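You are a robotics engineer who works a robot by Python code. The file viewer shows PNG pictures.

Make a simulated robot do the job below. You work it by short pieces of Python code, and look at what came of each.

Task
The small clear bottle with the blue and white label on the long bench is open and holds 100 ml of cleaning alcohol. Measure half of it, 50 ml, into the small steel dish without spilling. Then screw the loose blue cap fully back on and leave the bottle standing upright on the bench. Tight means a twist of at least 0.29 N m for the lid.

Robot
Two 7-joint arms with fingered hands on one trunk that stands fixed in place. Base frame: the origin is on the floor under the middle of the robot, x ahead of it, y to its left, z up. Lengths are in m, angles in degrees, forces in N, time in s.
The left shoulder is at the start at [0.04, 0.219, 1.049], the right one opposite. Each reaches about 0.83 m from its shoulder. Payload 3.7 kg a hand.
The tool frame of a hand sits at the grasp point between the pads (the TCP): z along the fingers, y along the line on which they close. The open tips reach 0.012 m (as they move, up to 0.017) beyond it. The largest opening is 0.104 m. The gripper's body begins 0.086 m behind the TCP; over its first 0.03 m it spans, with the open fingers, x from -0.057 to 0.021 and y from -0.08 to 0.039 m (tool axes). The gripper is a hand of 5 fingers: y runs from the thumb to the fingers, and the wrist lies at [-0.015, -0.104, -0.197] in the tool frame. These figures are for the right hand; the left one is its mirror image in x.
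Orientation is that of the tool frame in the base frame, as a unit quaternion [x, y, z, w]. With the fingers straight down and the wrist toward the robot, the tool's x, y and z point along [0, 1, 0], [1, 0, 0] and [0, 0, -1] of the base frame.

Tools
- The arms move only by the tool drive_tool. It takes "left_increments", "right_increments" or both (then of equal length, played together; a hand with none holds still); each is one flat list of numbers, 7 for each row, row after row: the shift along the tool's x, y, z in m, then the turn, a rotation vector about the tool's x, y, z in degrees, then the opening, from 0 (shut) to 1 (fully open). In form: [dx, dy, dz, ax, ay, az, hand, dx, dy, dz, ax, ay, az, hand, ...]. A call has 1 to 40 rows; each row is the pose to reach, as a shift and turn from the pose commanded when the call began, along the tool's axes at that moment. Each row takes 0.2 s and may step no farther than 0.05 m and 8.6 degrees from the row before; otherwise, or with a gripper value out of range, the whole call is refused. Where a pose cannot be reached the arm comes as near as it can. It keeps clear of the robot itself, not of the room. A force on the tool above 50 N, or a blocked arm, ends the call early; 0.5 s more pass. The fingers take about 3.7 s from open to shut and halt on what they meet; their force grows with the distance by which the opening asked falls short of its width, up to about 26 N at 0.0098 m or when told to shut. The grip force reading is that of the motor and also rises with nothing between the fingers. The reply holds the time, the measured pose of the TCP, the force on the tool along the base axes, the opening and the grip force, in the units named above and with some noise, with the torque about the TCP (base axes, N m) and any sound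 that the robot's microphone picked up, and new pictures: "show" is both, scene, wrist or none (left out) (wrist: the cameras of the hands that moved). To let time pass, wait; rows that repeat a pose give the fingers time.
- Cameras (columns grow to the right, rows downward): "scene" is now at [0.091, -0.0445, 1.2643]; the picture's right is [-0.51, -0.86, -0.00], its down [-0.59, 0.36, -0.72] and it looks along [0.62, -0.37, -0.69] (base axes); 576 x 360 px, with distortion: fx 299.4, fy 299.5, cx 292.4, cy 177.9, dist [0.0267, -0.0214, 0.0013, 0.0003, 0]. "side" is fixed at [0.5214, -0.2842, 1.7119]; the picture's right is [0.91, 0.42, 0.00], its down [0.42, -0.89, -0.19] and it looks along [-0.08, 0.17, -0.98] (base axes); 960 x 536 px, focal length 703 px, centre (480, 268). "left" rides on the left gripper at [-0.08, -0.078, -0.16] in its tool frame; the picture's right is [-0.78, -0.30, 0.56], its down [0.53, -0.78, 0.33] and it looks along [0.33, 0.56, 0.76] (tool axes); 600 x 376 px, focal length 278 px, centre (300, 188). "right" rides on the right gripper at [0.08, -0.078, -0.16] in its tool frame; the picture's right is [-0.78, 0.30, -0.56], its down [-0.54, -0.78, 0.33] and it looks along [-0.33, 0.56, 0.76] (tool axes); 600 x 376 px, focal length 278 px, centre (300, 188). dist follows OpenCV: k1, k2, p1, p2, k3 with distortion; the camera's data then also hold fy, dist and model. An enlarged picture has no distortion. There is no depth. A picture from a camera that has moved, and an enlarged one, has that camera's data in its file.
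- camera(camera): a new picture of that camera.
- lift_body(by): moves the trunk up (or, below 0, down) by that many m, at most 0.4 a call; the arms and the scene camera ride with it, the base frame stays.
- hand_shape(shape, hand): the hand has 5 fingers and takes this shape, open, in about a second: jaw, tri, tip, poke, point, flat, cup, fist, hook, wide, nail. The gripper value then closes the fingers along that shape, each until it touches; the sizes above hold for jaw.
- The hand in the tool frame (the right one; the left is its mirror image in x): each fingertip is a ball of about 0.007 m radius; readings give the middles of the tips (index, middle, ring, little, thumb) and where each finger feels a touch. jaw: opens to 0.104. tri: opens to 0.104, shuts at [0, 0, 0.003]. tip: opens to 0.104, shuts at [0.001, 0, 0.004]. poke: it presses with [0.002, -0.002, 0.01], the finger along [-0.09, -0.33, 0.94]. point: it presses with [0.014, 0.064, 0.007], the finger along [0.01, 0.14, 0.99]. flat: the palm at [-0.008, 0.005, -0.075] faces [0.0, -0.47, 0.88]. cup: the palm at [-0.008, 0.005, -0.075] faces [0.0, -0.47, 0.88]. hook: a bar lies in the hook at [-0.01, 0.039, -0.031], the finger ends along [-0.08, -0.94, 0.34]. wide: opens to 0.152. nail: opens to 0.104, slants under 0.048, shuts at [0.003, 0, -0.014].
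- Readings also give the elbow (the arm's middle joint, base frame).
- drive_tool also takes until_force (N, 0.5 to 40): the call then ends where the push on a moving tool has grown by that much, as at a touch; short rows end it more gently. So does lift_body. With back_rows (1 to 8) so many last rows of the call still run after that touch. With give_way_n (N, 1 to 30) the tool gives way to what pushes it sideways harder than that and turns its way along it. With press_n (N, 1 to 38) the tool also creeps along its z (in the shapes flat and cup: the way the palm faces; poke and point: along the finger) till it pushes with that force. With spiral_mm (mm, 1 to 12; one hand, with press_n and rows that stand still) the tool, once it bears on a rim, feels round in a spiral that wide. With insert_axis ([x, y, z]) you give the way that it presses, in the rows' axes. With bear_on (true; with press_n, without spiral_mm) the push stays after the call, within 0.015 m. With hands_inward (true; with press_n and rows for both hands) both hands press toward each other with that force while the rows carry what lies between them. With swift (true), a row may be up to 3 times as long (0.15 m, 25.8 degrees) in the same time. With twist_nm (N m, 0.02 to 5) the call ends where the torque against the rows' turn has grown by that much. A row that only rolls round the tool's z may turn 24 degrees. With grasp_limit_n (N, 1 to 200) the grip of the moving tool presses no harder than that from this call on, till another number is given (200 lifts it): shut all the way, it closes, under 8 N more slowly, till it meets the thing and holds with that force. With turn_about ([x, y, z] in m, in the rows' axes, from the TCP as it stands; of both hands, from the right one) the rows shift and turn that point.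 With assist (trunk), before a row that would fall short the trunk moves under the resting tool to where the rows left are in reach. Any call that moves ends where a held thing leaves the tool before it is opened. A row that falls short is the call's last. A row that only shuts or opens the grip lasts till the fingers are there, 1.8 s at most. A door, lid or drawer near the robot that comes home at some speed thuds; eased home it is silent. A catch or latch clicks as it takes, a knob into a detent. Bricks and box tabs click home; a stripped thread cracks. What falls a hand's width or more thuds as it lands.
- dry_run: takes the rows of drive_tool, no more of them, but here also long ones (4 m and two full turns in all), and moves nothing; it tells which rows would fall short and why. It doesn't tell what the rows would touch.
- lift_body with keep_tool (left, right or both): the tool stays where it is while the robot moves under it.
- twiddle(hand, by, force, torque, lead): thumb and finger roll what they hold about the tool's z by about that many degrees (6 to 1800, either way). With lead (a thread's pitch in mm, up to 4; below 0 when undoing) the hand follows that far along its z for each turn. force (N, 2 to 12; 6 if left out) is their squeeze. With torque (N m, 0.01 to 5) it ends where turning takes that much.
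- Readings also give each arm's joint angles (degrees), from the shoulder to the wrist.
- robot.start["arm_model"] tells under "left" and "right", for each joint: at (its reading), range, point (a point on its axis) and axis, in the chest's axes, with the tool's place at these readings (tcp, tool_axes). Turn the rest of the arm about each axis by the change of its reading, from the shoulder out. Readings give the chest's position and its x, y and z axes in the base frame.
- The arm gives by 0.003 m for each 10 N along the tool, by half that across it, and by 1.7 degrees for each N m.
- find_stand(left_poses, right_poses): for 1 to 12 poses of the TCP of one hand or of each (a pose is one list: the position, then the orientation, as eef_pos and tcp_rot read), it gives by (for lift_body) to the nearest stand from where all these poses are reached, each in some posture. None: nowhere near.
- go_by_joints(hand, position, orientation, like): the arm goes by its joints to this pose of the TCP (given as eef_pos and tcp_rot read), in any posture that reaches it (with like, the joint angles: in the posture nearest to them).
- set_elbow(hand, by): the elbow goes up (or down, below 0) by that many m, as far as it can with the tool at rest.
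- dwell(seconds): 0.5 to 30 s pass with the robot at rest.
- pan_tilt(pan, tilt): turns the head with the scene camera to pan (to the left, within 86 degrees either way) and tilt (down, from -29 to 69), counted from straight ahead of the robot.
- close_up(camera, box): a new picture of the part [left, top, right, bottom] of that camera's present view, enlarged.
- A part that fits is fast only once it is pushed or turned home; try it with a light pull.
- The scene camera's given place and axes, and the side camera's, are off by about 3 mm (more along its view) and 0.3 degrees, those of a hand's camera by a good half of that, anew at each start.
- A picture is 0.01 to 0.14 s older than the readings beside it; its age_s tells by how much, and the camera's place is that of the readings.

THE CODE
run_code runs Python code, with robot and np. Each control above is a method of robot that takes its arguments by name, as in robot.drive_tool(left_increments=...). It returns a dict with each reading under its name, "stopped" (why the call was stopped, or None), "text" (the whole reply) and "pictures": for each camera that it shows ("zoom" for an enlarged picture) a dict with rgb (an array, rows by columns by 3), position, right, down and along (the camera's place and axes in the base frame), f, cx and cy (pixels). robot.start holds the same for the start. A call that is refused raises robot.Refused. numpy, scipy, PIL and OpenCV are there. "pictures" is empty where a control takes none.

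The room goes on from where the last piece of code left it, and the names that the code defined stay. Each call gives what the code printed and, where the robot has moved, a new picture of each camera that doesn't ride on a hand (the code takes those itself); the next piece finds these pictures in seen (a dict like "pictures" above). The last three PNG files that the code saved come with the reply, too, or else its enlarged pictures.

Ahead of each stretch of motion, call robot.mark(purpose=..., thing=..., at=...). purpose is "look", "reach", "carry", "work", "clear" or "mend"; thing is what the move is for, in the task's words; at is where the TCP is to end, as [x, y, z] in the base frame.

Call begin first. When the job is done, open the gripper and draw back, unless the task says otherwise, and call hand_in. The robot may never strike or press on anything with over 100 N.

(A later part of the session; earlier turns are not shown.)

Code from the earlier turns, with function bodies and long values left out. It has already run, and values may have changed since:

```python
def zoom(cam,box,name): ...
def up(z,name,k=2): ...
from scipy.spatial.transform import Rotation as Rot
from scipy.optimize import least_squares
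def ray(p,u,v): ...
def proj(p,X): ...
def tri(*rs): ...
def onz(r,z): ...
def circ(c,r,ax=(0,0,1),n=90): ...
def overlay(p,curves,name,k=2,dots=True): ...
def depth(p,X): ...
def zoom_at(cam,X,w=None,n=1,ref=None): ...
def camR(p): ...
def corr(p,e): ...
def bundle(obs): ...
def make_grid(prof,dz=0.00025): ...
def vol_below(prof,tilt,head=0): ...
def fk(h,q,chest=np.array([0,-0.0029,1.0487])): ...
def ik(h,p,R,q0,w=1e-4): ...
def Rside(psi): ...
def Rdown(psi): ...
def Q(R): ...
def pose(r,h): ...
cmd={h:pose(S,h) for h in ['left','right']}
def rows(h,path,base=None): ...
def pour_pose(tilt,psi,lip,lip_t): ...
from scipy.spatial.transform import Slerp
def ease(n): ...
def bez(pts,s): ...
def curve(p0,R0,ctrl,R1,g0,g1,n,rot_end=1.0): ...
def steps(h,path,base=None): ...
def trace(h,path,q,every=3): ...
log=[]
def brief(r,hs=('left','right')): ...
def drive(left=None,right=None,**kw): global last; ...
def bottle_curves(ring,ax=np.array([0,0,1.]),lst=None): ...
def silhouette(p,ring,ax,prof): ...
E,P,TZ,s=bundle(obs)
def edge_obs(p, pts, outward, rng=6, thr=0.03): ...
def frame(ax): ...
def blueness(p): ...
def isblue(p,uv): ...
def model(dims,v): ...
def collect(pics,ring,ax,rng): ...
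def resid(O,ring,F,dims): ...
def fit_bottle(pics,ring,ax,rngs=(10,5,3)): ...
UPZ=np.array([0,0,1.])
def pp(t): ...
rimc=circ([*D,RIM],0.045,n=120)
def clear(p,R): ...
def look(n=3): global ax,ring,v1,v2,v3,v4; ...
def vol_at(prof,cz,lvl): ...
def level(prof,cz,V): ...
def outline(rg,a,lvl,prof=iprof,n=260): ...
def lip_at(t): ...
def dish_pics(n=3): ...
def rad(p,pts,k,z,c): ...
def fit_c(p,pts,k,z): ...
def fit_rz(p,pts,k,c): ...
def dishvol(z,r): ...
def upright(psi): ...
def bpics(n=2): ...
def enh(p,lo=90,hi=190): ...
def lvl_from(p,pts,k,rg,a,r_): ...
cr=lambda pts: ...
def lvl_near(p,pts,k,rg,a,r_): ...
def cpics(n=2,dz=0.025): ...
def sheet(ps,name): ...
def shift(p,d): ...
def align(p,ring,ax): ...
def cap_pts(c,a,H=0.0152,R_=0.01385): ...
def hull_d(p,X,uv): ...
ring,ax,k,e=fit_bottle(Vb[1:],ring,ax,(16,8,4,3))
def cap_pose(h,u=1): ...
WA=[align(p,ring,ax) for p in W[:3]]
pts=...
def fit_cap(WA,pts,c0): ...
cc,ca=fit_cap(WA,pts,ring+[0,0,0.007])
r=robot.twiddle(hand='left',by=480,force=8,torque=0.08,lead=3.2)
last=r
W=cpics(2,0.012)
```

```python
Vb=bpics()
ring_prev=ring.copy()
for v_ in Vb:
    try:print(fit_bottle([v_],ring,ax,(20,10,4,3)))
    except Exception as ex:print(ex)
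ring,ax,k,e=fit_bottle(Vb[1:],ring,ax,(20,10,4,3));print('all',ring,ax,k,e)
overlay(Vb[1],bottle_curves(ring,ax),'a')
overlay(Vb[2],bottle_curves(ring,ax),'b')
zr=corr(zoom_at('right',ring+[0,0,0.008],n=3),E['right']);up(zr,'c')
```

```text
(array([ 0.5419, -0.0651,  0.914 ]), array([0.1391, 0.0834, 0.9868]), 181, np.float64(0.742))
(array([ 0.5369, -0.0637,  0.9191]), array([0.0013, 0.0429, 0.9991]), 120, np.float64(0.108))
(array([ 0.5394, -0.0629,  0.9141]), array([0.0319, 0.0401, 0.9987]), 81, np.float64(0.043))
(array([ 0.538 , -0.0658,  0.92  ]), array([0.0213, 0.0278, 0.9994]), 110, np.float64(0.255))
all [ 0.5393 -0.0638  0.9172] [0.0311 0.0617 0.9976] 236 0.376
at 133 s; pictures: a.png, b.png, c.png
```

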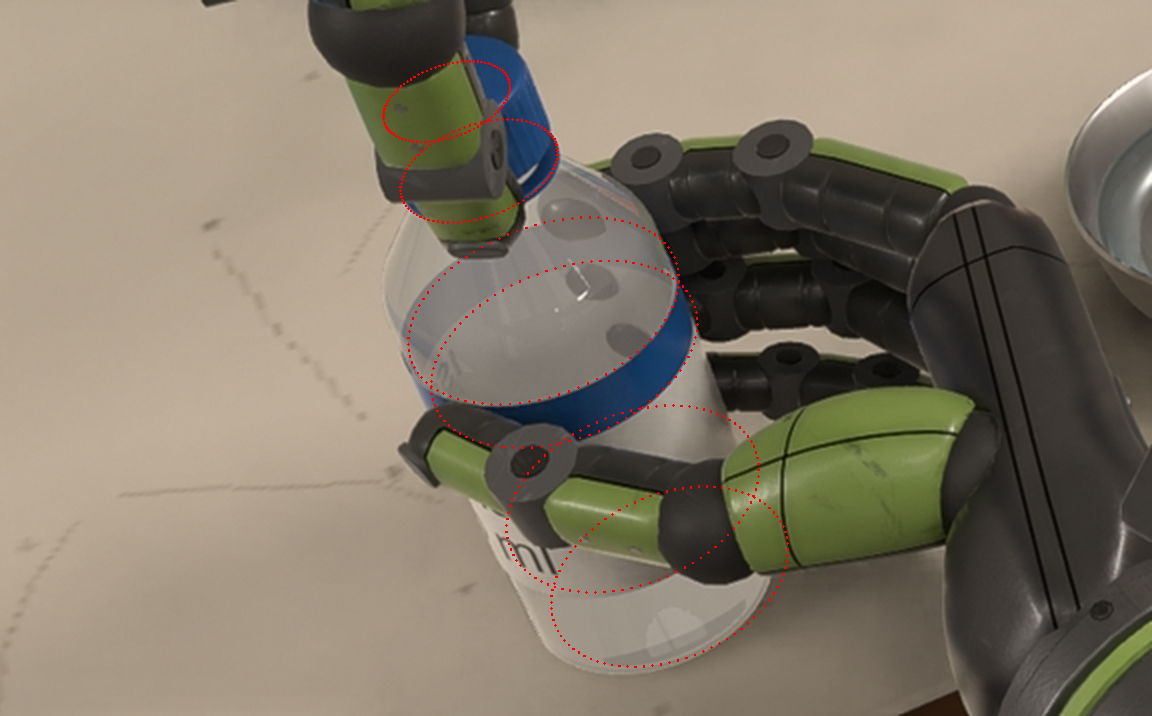

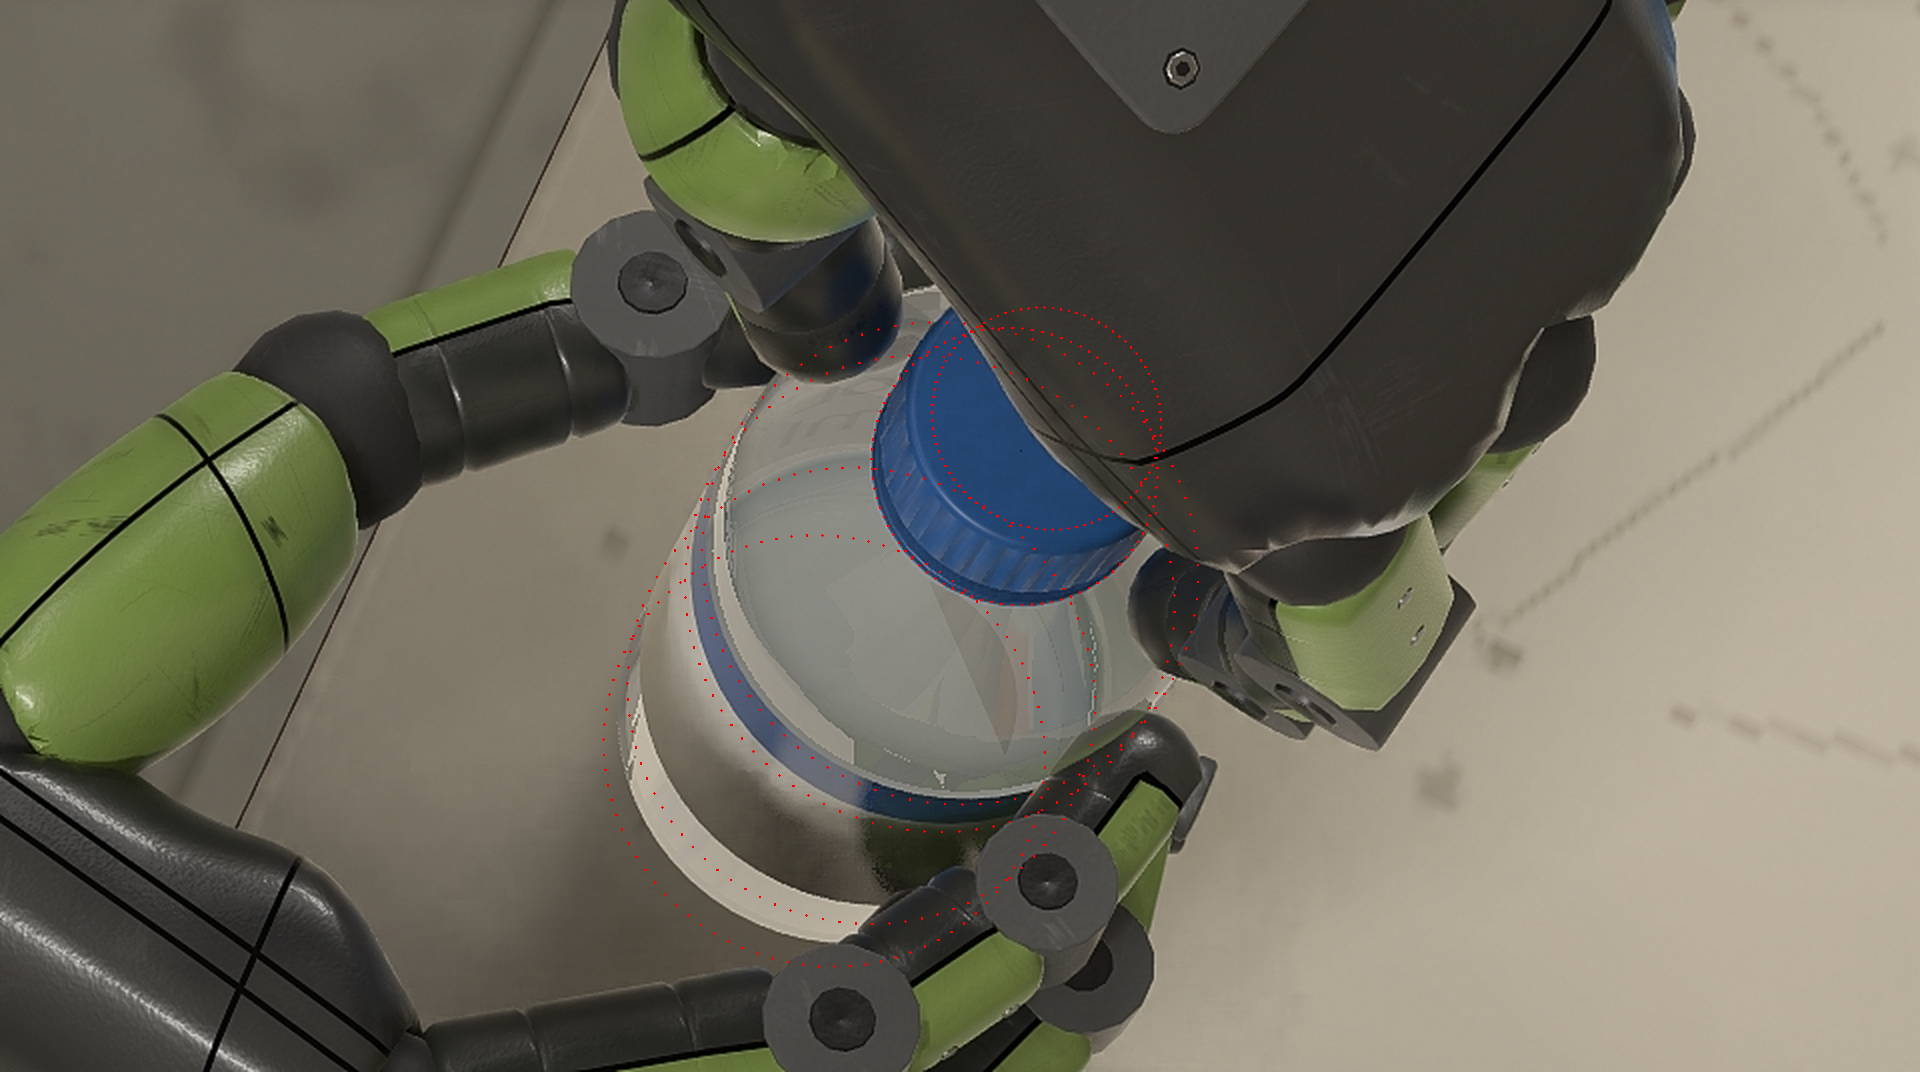

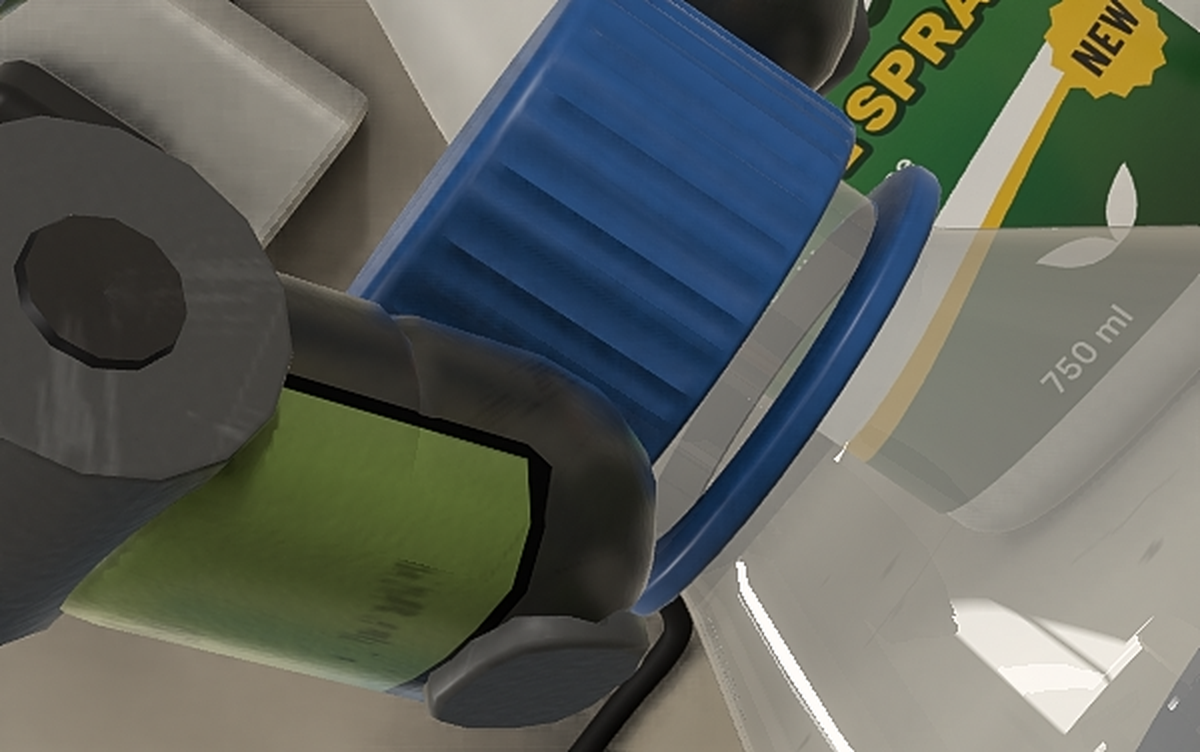

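```python
cmd['left']=pose(last,'left');cmd['right']=pose(last,'right')
ax=np.array([0.020,0.040,1]);ax/=np.linalg.norm(ax);ring=np.array([0.5393,-0.0638,0.9175])
ringT=np.array([0.538,-0.0663,0.9162])
vv=np.cross(ax,UPZ)
pr0,Rr0=cmd['right'];pl0,Rl0=cmd['left']
pR=[];pL=[]
slL=Slerp([0,1],Rot.from_matrix([Rl0,Rdown(-15)]))
for u in ease(4):
    Rr=Rot.from_rotvec(vv*u);pR.append((ring+(ringT-ring)*u+Rr.apply(pr0-ring),Rr.as_matrix()@Rr0,0))
    pL.append((pl0+u*np.array([0,0,0.001]),slL(u).as_matrix(),0.33))
robot.mark(purpose='mend',thing='small clear bottle upright under the cap grip',at=pR[-1][0].tolist())
r=drive(left=pL,right=pR,grasp_limit_n=22);print(r['right_touch'])
ring=ringT.copy();ax=UPZ.copy()
Vb=bpics()
print(fit_bottle(Vb[1:],ring,ax,(12,6,4,3)))
overlay(Vb[1],bottle_curves(ring,ax),'a')
overlay(Vb[2],bottle_curves(ring,ax),'b')
```

```text
t 134.1 stopped None
left [ 0.5386 -0.0667  0.9341] err mm [-0.1  0.7  1. ] deg [ 0.21 -0.27  0.05] F [-0.6, -0.3, -0.3] T [-0.03, 0.02, 0.0] w 0.033 gf 0.0 q [107.1, 9.4, -97.2, 85.5, 73.3, -70.1, 66.5]
right [ 0.54   -0.0667  0.8736] err mm [0.9 0.9 0.6] deg [-0.47  0.11 -0.05] F [-1.4, -1.4, 4.2] T [-0.09, 0.01, -0.02] w 0.0367 gf 21.9 q [65.0, 42.4, -101.5, 115.1, 139.6, 68.5, 18.0]
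[[0.0065, 0.0235, 0.0031], [-0.0109, 0.0222, 0.0032], [-0.0281, 0.0214, -0.0005], [-0.0422, 0.0209, -0.0087], [0.0015, -0.0246, 0.0037]]
(array([ 0.5392, -0.0662,  0.9171]), array([0.0256, 0.0302, 0.9992]), 244, np.float64(0.367))
at 134 s; pictures: scene, side, a.png, b.png
```

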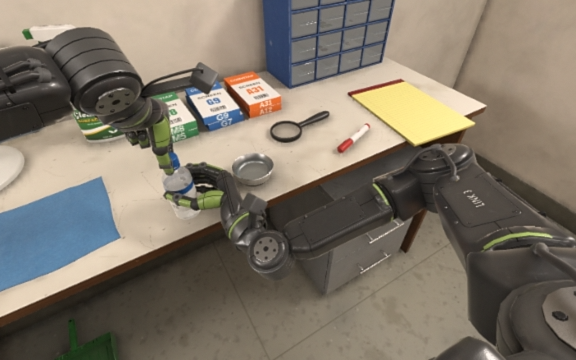

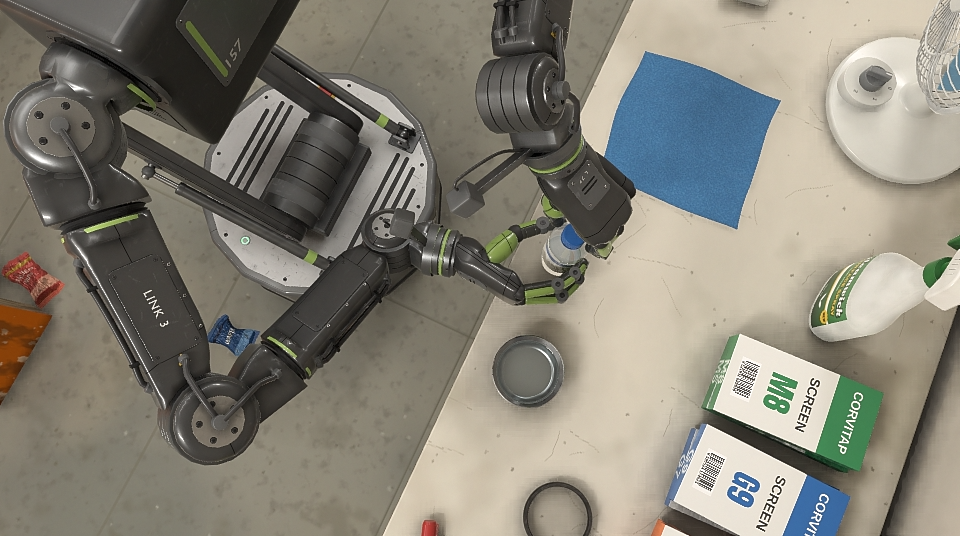

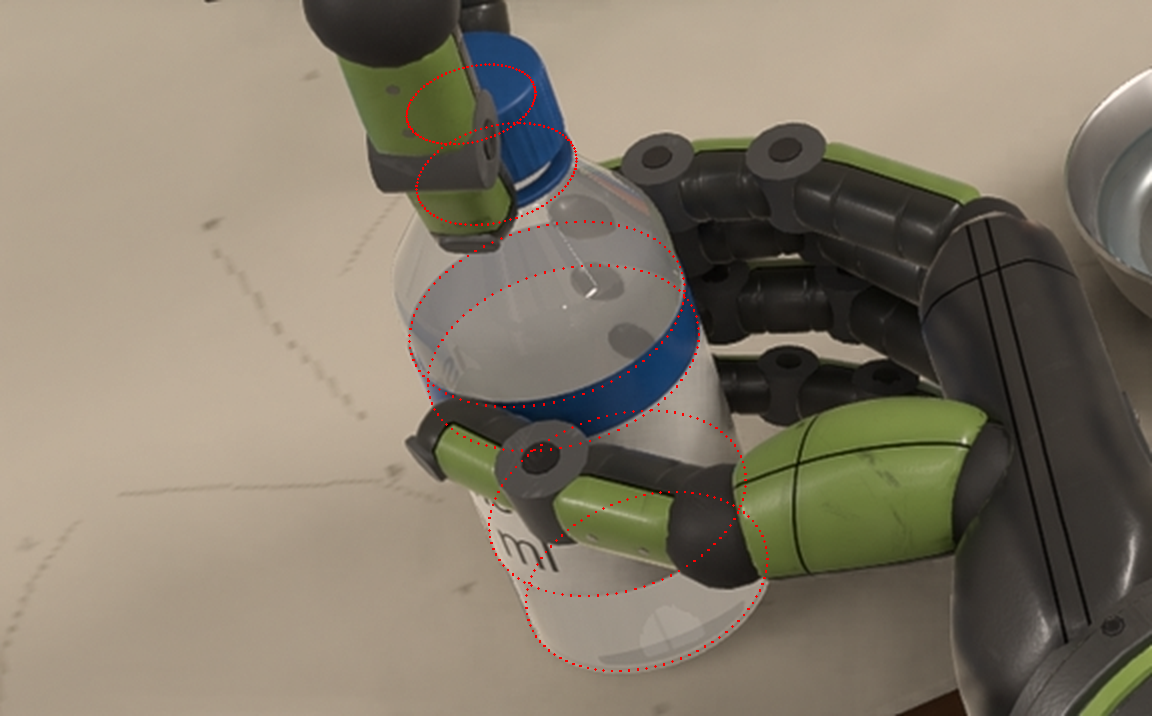

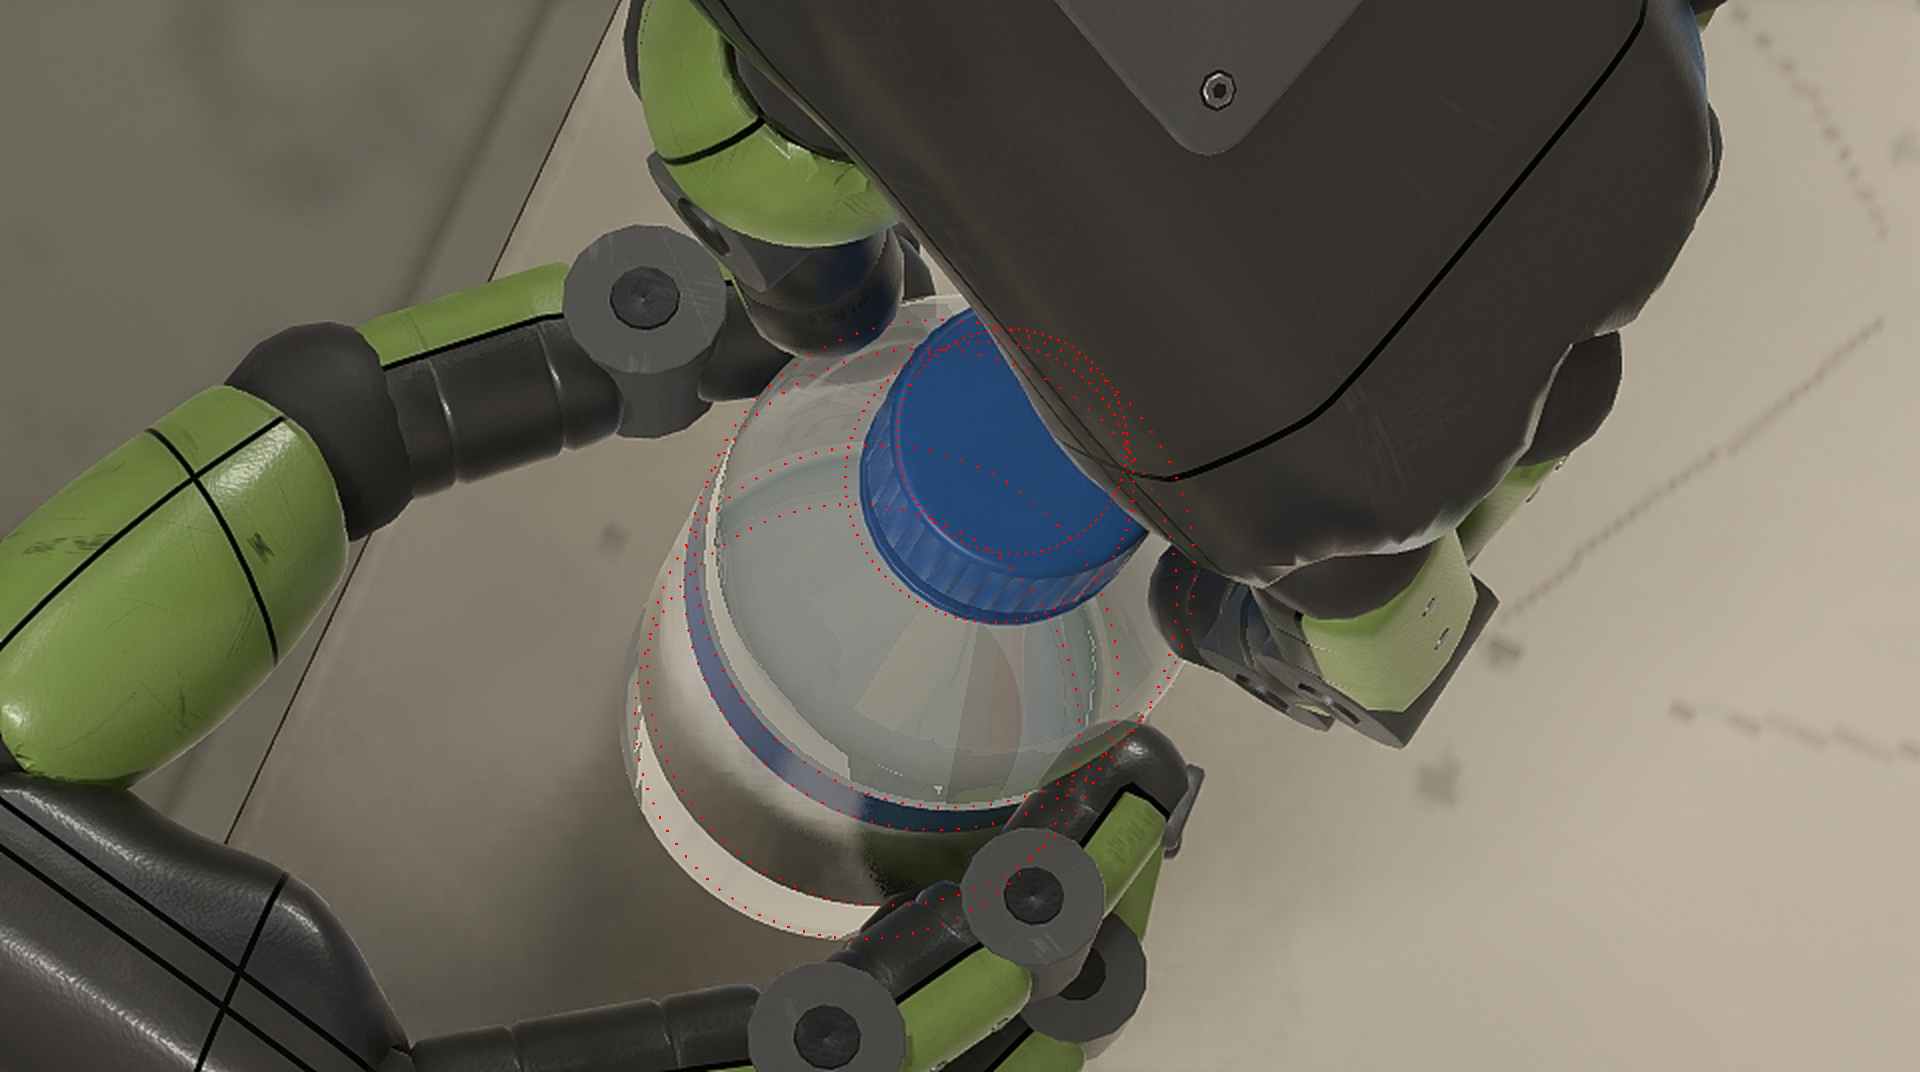

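```python
ring=np.array([0.5392,-0.0662,0.917]);ax=np.array([0.018,0.018,1]);ax/=np.linalg.norm(ax)
pl0,Rl0=cmd['left']
pc=pl0+np.array([0.001,-0.0004,-0.0005]);Rc=Rot.from_rotvec(np.cross(UPZ,ax)).as_matrix()@Rl0
robot.mark(purpose='work',thing='screw the blue cap tight',at=pc.tolist())
r=drive(left=[(pc,Rc,0.3),(pc,Rc,0)],grasp_limit_n=26);print(r['left_touch'],r['left_fingertips'],r['right_wrist_force'],r['right_wrist_torque'])
W0=cpics(1,0.012)
pa=[(pc,Rc@Rot.from_rotvec([0,0,np.radians(2.5*k)]).as_matrix(),0) for k in range(1,39)]
r=drive(left=pa,press_n=4,twist_nm=0.35);print(r['text'])
print('turned',np.degrees(Rot.from_matrix(Rc.T@pose(r,'left')[1]).as_rotvec()))
W=cpics(2,0.012)
up(W[0],'a');up(W[1],'b');up(W[2],'c')
```

```text
t 135.5 stopped None
left [ 0.5401 -0.0676  0.9331] err mm [0.4 0.2 0.5] deg [ 0.01 -0.08  0.05] F [0.3, 0.0, 0.0] T [0.02, 0.0, 0.04] w 0.019 gf 26.4 q [106.4, 9.9, -96.6, 84.8, 74.3, -69.5, 65.8]
[[-0.0003, 0.0137, 0.0033], None, None, None, [0.0003, -0.013, 0.0033]] [[0.0002, 0.0169, 0.0036], [0.0094, -0.004, -0.0533], [0.0237, -0.0075, -0.0598], [0.036, -0.0077, -0.0662], [-0.0009, -0.018, 0.0034]] [-1.3, -1.1, 4.5] [-0.05, -0.03, -0.07]
t 141.2 stopped stopped in row 14 (left hand): the torque grew by the amount asked; the commanded pose is now the measured one
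left [ 0.5392 -0.0684  0.9318] err mm [0. 0. 0.] deg [0. 0. 0.] F [-1.2, -0.8, 0.8] T [0.05, 0.0, 0.38] w 0.0191 gf 25.8 q [99.7, 15.1, -89.0, 81.4, 86.4, -59.7, 23.0]
time: 141.2
left_eef_pos: [0.5392, -0.0684, 0.9318]
left_tcp_rot: [0.931, 0.365, -0.013, 0.005]
left_wrist_force: [-1.2, -0.8, 0.8]
left_wrist_torque: [0.05, 0.0, 0.38]
left_grip_width: 0.0191
left_gripper_force: 25.8
left_shape: tip
left_fingertips: [[-0.0009, 0.017, 0.0039], [0.0076, -0.0019, -0.0591], [0.0255, -0.0046, -0.0654], [0.0373, -0.0054, -0.0699], [0.0001, -0.0169, 0.0036]]
left_touch: [[-0.0006, 0.0127, 0.004], -, -, -, [0.0012, -0.013, 0.0033]]
left_joint angles: [99.7, 15.1, -89.0, 81.4, 86.4, -59.7, 23.0]
left_elbow: [0.3459, 0.2819, 1.1004]
right_eef_pos: [0.5417, -0.0677, 0.8744]
right_tcp_rot: [0.628, 0.3, 0.662, -0.278]
right_wrist_force: [1.0, 0.4, 2.8]
right_wrist_torque: [-0.01, 0.08, -0.37]
right_grip_width: 0.0359
right_gripper_force: 22.1
right_shape: jaw
right_fingertips: [[0.0057, 0.0277, 0.0042], [-0.0106, 0.0267, 0.0034], [-0.027, 0.0254, 0.0005], [-0.0416, 0.0243, -0.0119], [0.0022, -0.03, 0.0039]]
right_touch: [[0.0059, 0.023, 0.0048], [-0.0111, 0.0222, 0.0039], [-0.0266, 0.0205, 0.0002], [-0.041, 0.0203, -0.0105], [0.003, -0.0253, 0.003]]
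right_joint angles: [64.8, 41.8, -101.1, 115.2, 140.6, 70.0, 17.0]
right_elbow: [0.265, -0.4154, 0.9402]
left joints allow a turn about the tool's z of: [70.0, -120.0]
trunk travel left (down, up): [-0.286, 0.185]
chest position: [0.0021, -0.0006, 1.0482]
chest axes: [[1.0, 0.0, -0.0017], [0.0, 1.0, 0.0007], [0.0017, -0.0007, 1.0]]
head pan, tilt: [-30.9, 43.6]
stopped in row 14 (left hand): the torque grew by the amount asked; the commanded pose is now the measured one
turned [ 0.1032 -0.1168 32.1836]
at 141 s; pictures: scene, side, a.png, b.png, c.png
```

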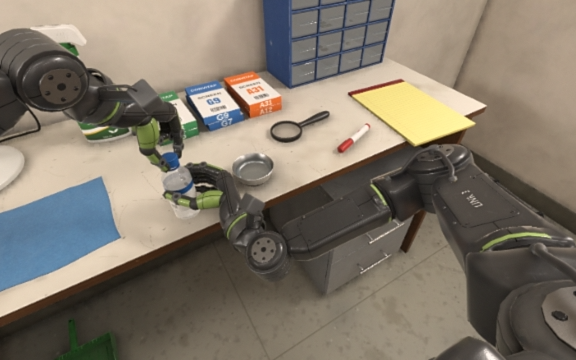

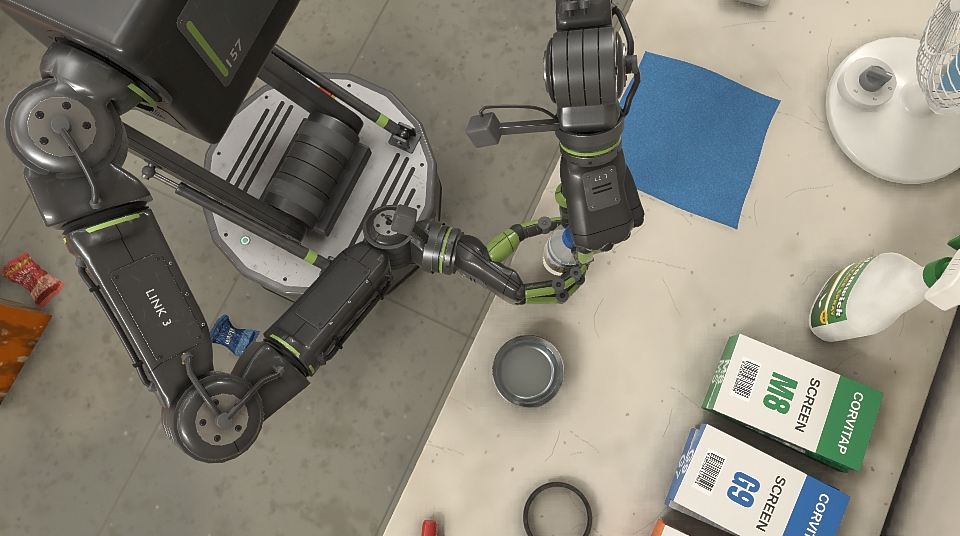

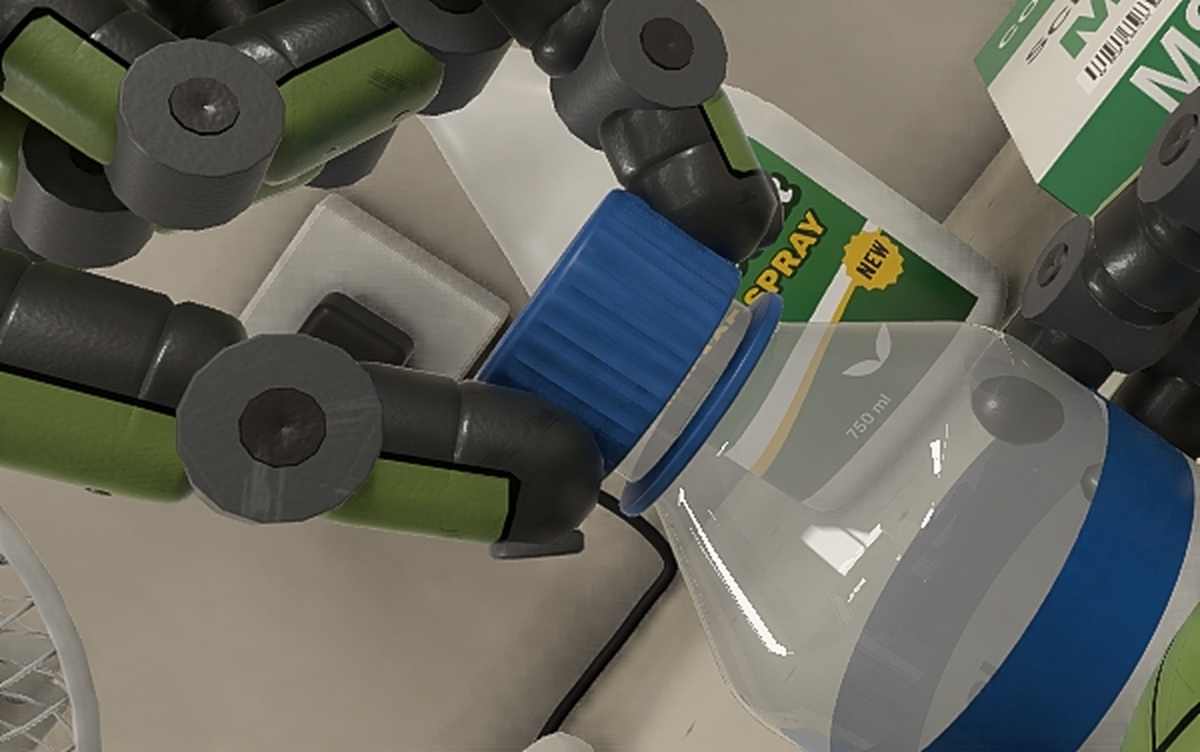

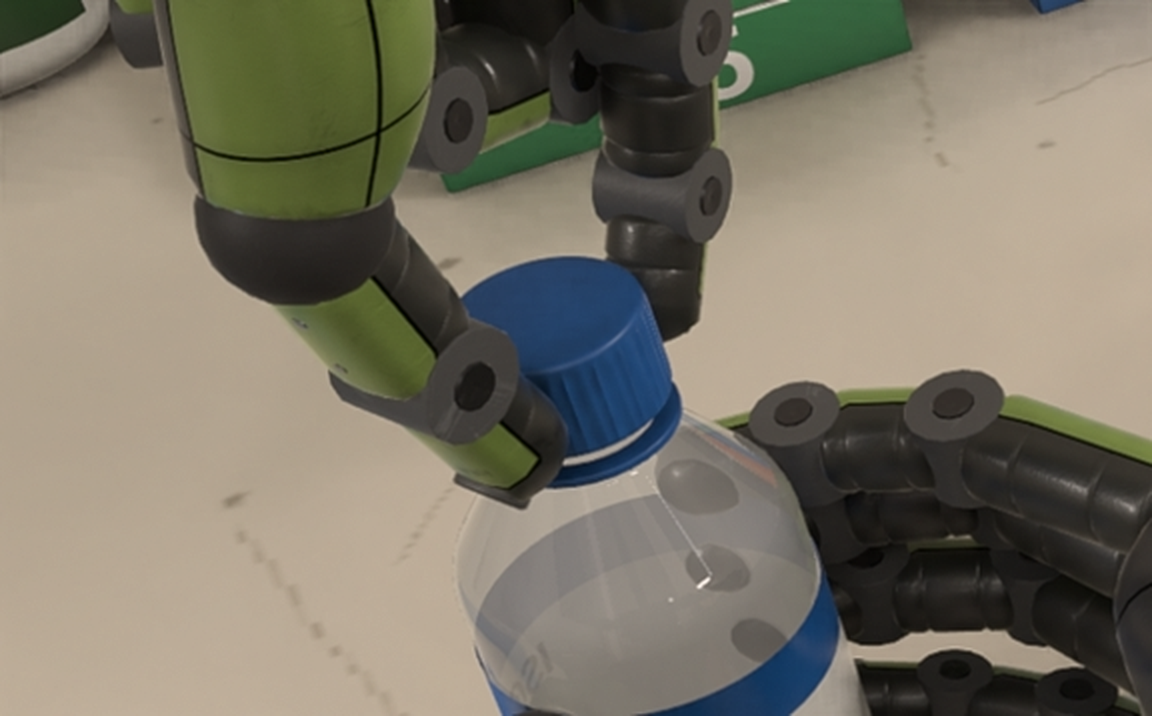

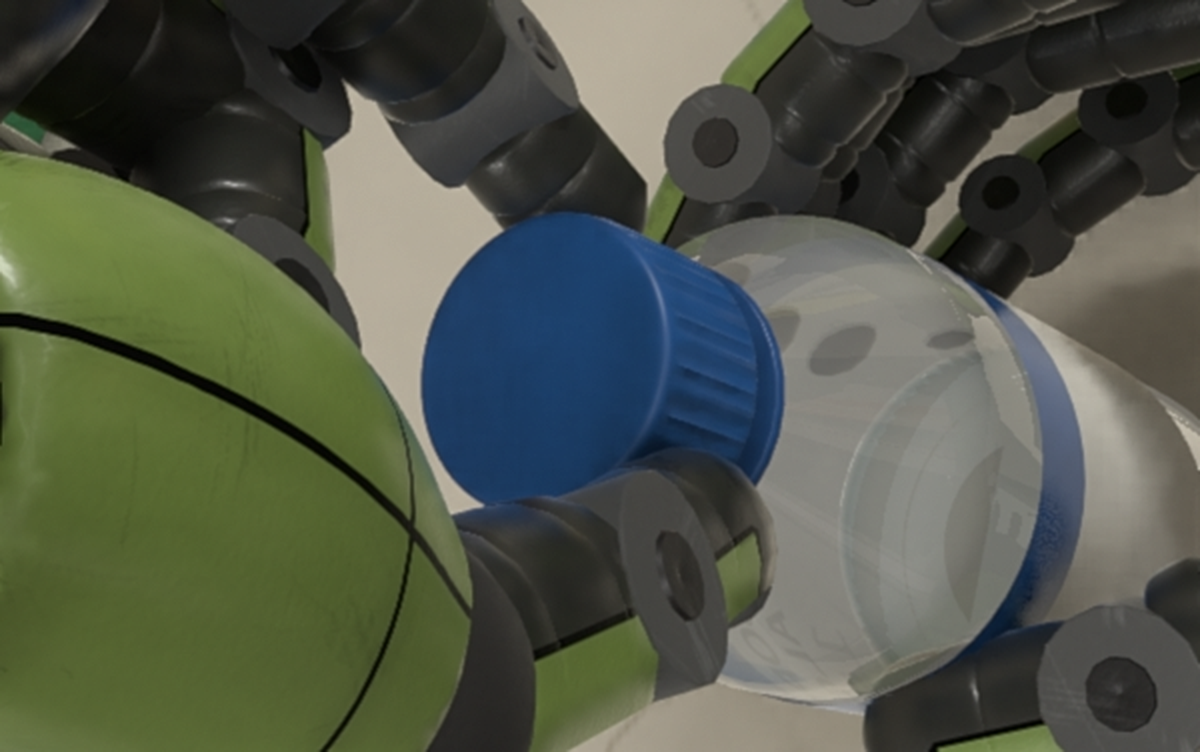

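```python
pts=[np.array([(738,266),(620,190),(575,236),(530,297),(478,376),(722,320),(680,385),(640,438),(607,474),(690,234)])/2,
np.array([(575,256),(625,269),(520,266),(470,291),(673,385),(655,420),(615,444),(575,456),(660,335)])/2,
np.array([(422,380),(438,305),(490,240),(570,212),(440,457),(475,497),(650,236)])/2]
# ring points, outer contour
rp=[np.array([(770,293),(783,308),(762,365),(715,440),(670,493),(636,517),(621,503)])/2,np.array([(682,410),(665,446),(620,475),(570,487),(676,387)])/2,np.array([(785,385),(775,332),(750,295),(778,440),(757,481)])/2]
def ring_pts(c,a):
    return np.concatenate([circ(c+a*0.0012*np.sin(t),0.0129+0.0012*np.cos(t),a,72) for t in np.linspace(-np.pi/2,np.pi/2,7)])
A=lambda u,v:np.array([u,v,1])/np.linalg.norm([u,v,1])
def res(x):
    out=[]
    for i in range(3):
        p=shift(W[i],x[10+3*i:13+3*i])
        out+=[hull_d(p,ring_pts(x[:3],A(*x[3:5])),rp[i]),hull_d(p,cap_pts(x[:3]+x[5:8],A(*x[8:10]),0.0157,0.014),pts[i])]
    return np.r_[np.concatenate(out),x[10:]/0.0015]
s=least_squares(res,np.r_[ring,0.02,0.02,0,0,0.0045,0.02,0.02,np.zeros(9)],x_scale=[.001]*3+[.05]*2+[.001]*3+[.05]*2+[.001]*9)
print('ring',s.x[:3],'tilt',np.degrees(s.x[3:5]),'cap offset',s.x[5:8]*1000,'cap tilt',np.degrees(s.x[8:10]),abs(s.fun).max())
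zr=corr(zoom_at('right',s.x[:3]+[0,0,0.009],w=120,n=3),E['right']);up(zr,'a')
ring=s.x[:3].copy();ax=A(*s.x[3:5]);Vb=bpics()
print(fit_bottle(Vb[1:],ring,ax,(12,6,4,3)))
overlay(Vb[1],bottle_curves(ring,UPZ),'b')
```

```text
ring [ 0.5421 -0.0663  0.9161] tilt [ 0.287  -0.1103] cap offset [-0.0957 -0.1306  4.8201] cap tilt [0.6595 0.0338] 1.3345299286888093
(array([ 0.5409, -0.0655,  0.9169]), array([0.0282, 0.0078, 0.9996]), 264, np.float64(0.295))
at 141 s; pictures: a.png, b.png
```

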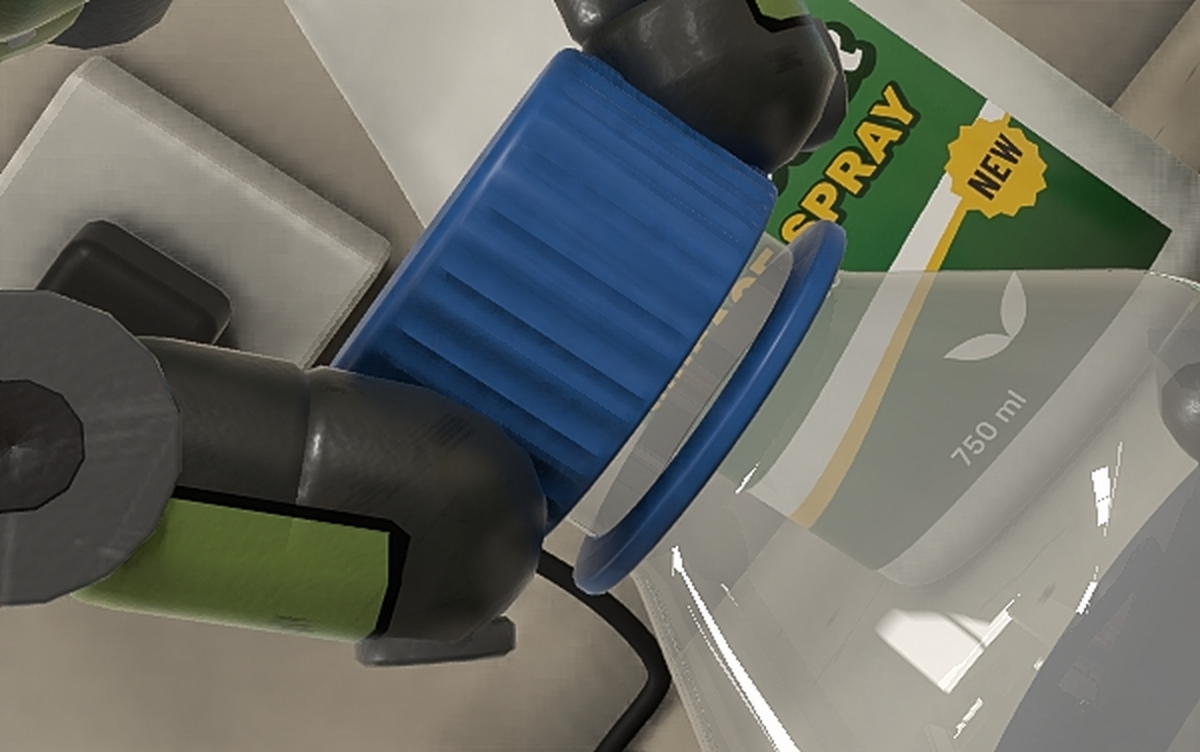

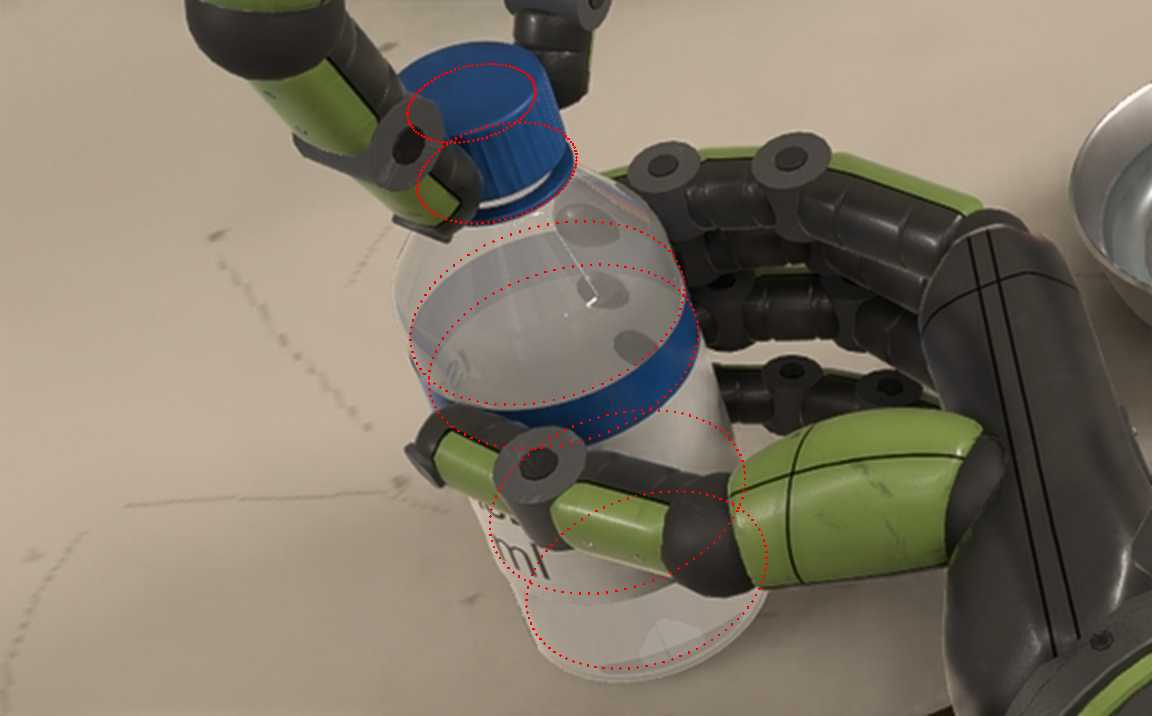

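```python
cmd['left']=pose(last,'left');cmd['right']=pose(last,'right')
pl0,Rl0=cmd['left'];pr0,Rr0=cmd['right']
eL=np.array([0.48,0.02,1.08]);eR=np.array([0.435,-0.19,0.955])
pL=[(pl0,Rl0,0.42)]+curve(pl0,Rl0,[pl0+[0,0,0.06],pl0+[0,0,0.12],eL],Rdown(-30),0.5,1.0,14)
pR=[(pr0,Rr0,0)]+[(pr0,Rr0,0.8)]*7+curve(pr0,Rr0,[pr0-0.035*Rr0[:,2]+[0,0,0.025],pr0-0.09*Rr0[:,2]+[0,0,0.065],eR],Rside(45),0.85,1.0,13)
pL+=[pL[-1]]*(len(pR)-len(pL))
hp=[([-0.043,0.055,-0.017],0.009),([-0.046,0.058,-0.045],0.011),([-0.045,0.03,-0.08],0.014),([-0.028,0.066,-0.03],0.011)]
print('dish clearance',min(np.linalg.norm(p+R@np.array(c)-rimc,axis=1).min()-r_ for p,R,_ in pR for c,r_ in hp),steps('left',pL),steps('right',pR))
d_=robot.dry_run(left_increments=rows('left',pL),right_increments=rows('right',pR))['text'];print(d_[:100])
assert d_.startswith('every row')
robot.mark(purpose='clear',thing='capped small clear bottle',at=eR.tolist())
r=drive(left=pL,right=pR);print([l for l in r['text'].split('\n') if 'sound' in l or 'touch' in l])
f1=corr(zoom_at('scene',[0.55,-0.14,0.85],w=200,n=2),E['scene']);up(f1,'a')
f2=corr(zoom_at('side',[0.56,-0.2,0.82],w=480,n=2),E['side']);up(f2,'b')
f3=corr(zoom_at('right',[0.54,-0.066,0.87],w=220,n=2),E['right']);up(f3,'c')
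```

```text
dish clearance 0.015450051246484981 (np.float64(0.02125870784130901), np.float64(1.9201241395453743)) (np.float64(0.0229228940783703), np.float64(0.5584622475973592))
right hand would fall short: row 19, 20, 21 (row 19: joint 4 at its end (1 is at the shoulder); shor
Traceback (most recent call last):
  File "code49", line 11, in <module>
    assert d_.startswith('every row')
           ~~~~~~~~~~~~~^^^^^^^^^^^^^
AssertionError
at 141 s; pictures: scene, side
```

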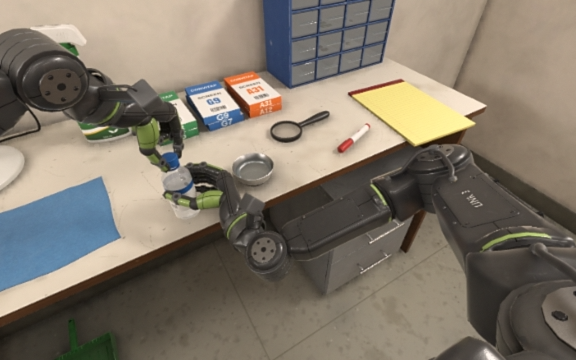

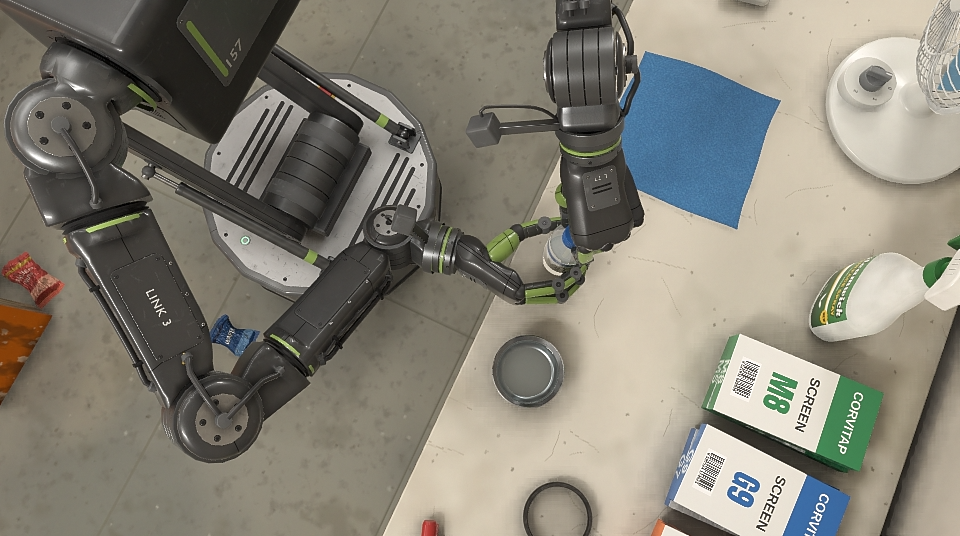

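```python
eR=np.array([0.47,-0.195,0.96])
pR=[(pr0,Rr0,0)]+[(pr0,Rr0,0.8)]*7+curve(pr0,Rr0,[pr0-0.035*Rr0[:,2]+[0,0,0.03],pr0-0.09*Rr0[:,2]+[0,0,0.07],eR],Rside(58),0.85,1.0,13)
print('dish clearance',min(np.linalg.norm(p+R@np.array(c)-rimc,axis=1).min()-r_ for p,R,_ in pR for c,r_ in hp))
tc=min(np.linalg.norm((p+R@np.array([0,sg*0.047,0.003]))[:2]-[0.54,-0.066])-0.033 for p,R,_ in pR for sg in (1,-1));print('tips to bottle',tc)
d_=robot.dry_run(left_increments=rows('left',pL),right_increments=rows('right',pR))['text'];print(d_[:100])
assert d_.startswith('every row') and tc>0.008
robot.mark(purpose='clear',thing='capped small clear bottle',at=eR.tolist())
r=drive(left=pL,right=pR);print([l for l in r['text'].split('\n') if 'sound' in l or 'touch' in l])
f1=corr(zoom_at('scene',[0.55,-0.14,0.85],w=200,n=2),E['scene']);up(f1,'a')
f2=corr(zoom_at('side',[0.56,-0.2,0.82],w=480,n=2),E['side']);up(f2,'b')
f3=corr(zoom_at('left',[0.55,-0.14,0.84],w=330,n=2),E['left']);up(f3,'c')
```

```text
dish clearance 0.016798686578648664
tips to bottle 0.011572549546954657
every row is in reach
left fingertips at the last pose, as now bent (base frame): [[0.494, 0.011, 1.
t 146.7 stopped None
left [0.48   0.0206 1.0789] err mm [ 0.   0.6 -1.1] deg [ 0.1   0.06 -0.82] F [-0.2, -0.7, 0.0] T [-0.01, -0.05, 0.01] w 0.1024 gf 0.1 q [117.8, 27.7, -83.5, 94.6, 93.0, -78.1, 40.4]
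right [ 0.4706 -0.1957  0.9603] err mm [ 0.6 -0.7  0.3] deg [-0.06 -0.22  0.42] F [0.5, 0.0, -0.9] T [0.0, -0.01, 0.01] w 0.1026 gf 0.0 q [73.4, 81.4, -97.2, 134.6, 140.5, 37.0, 25.0]
[]
at 147 s; pictures: scene, side, a.png, b.png, c.png
```

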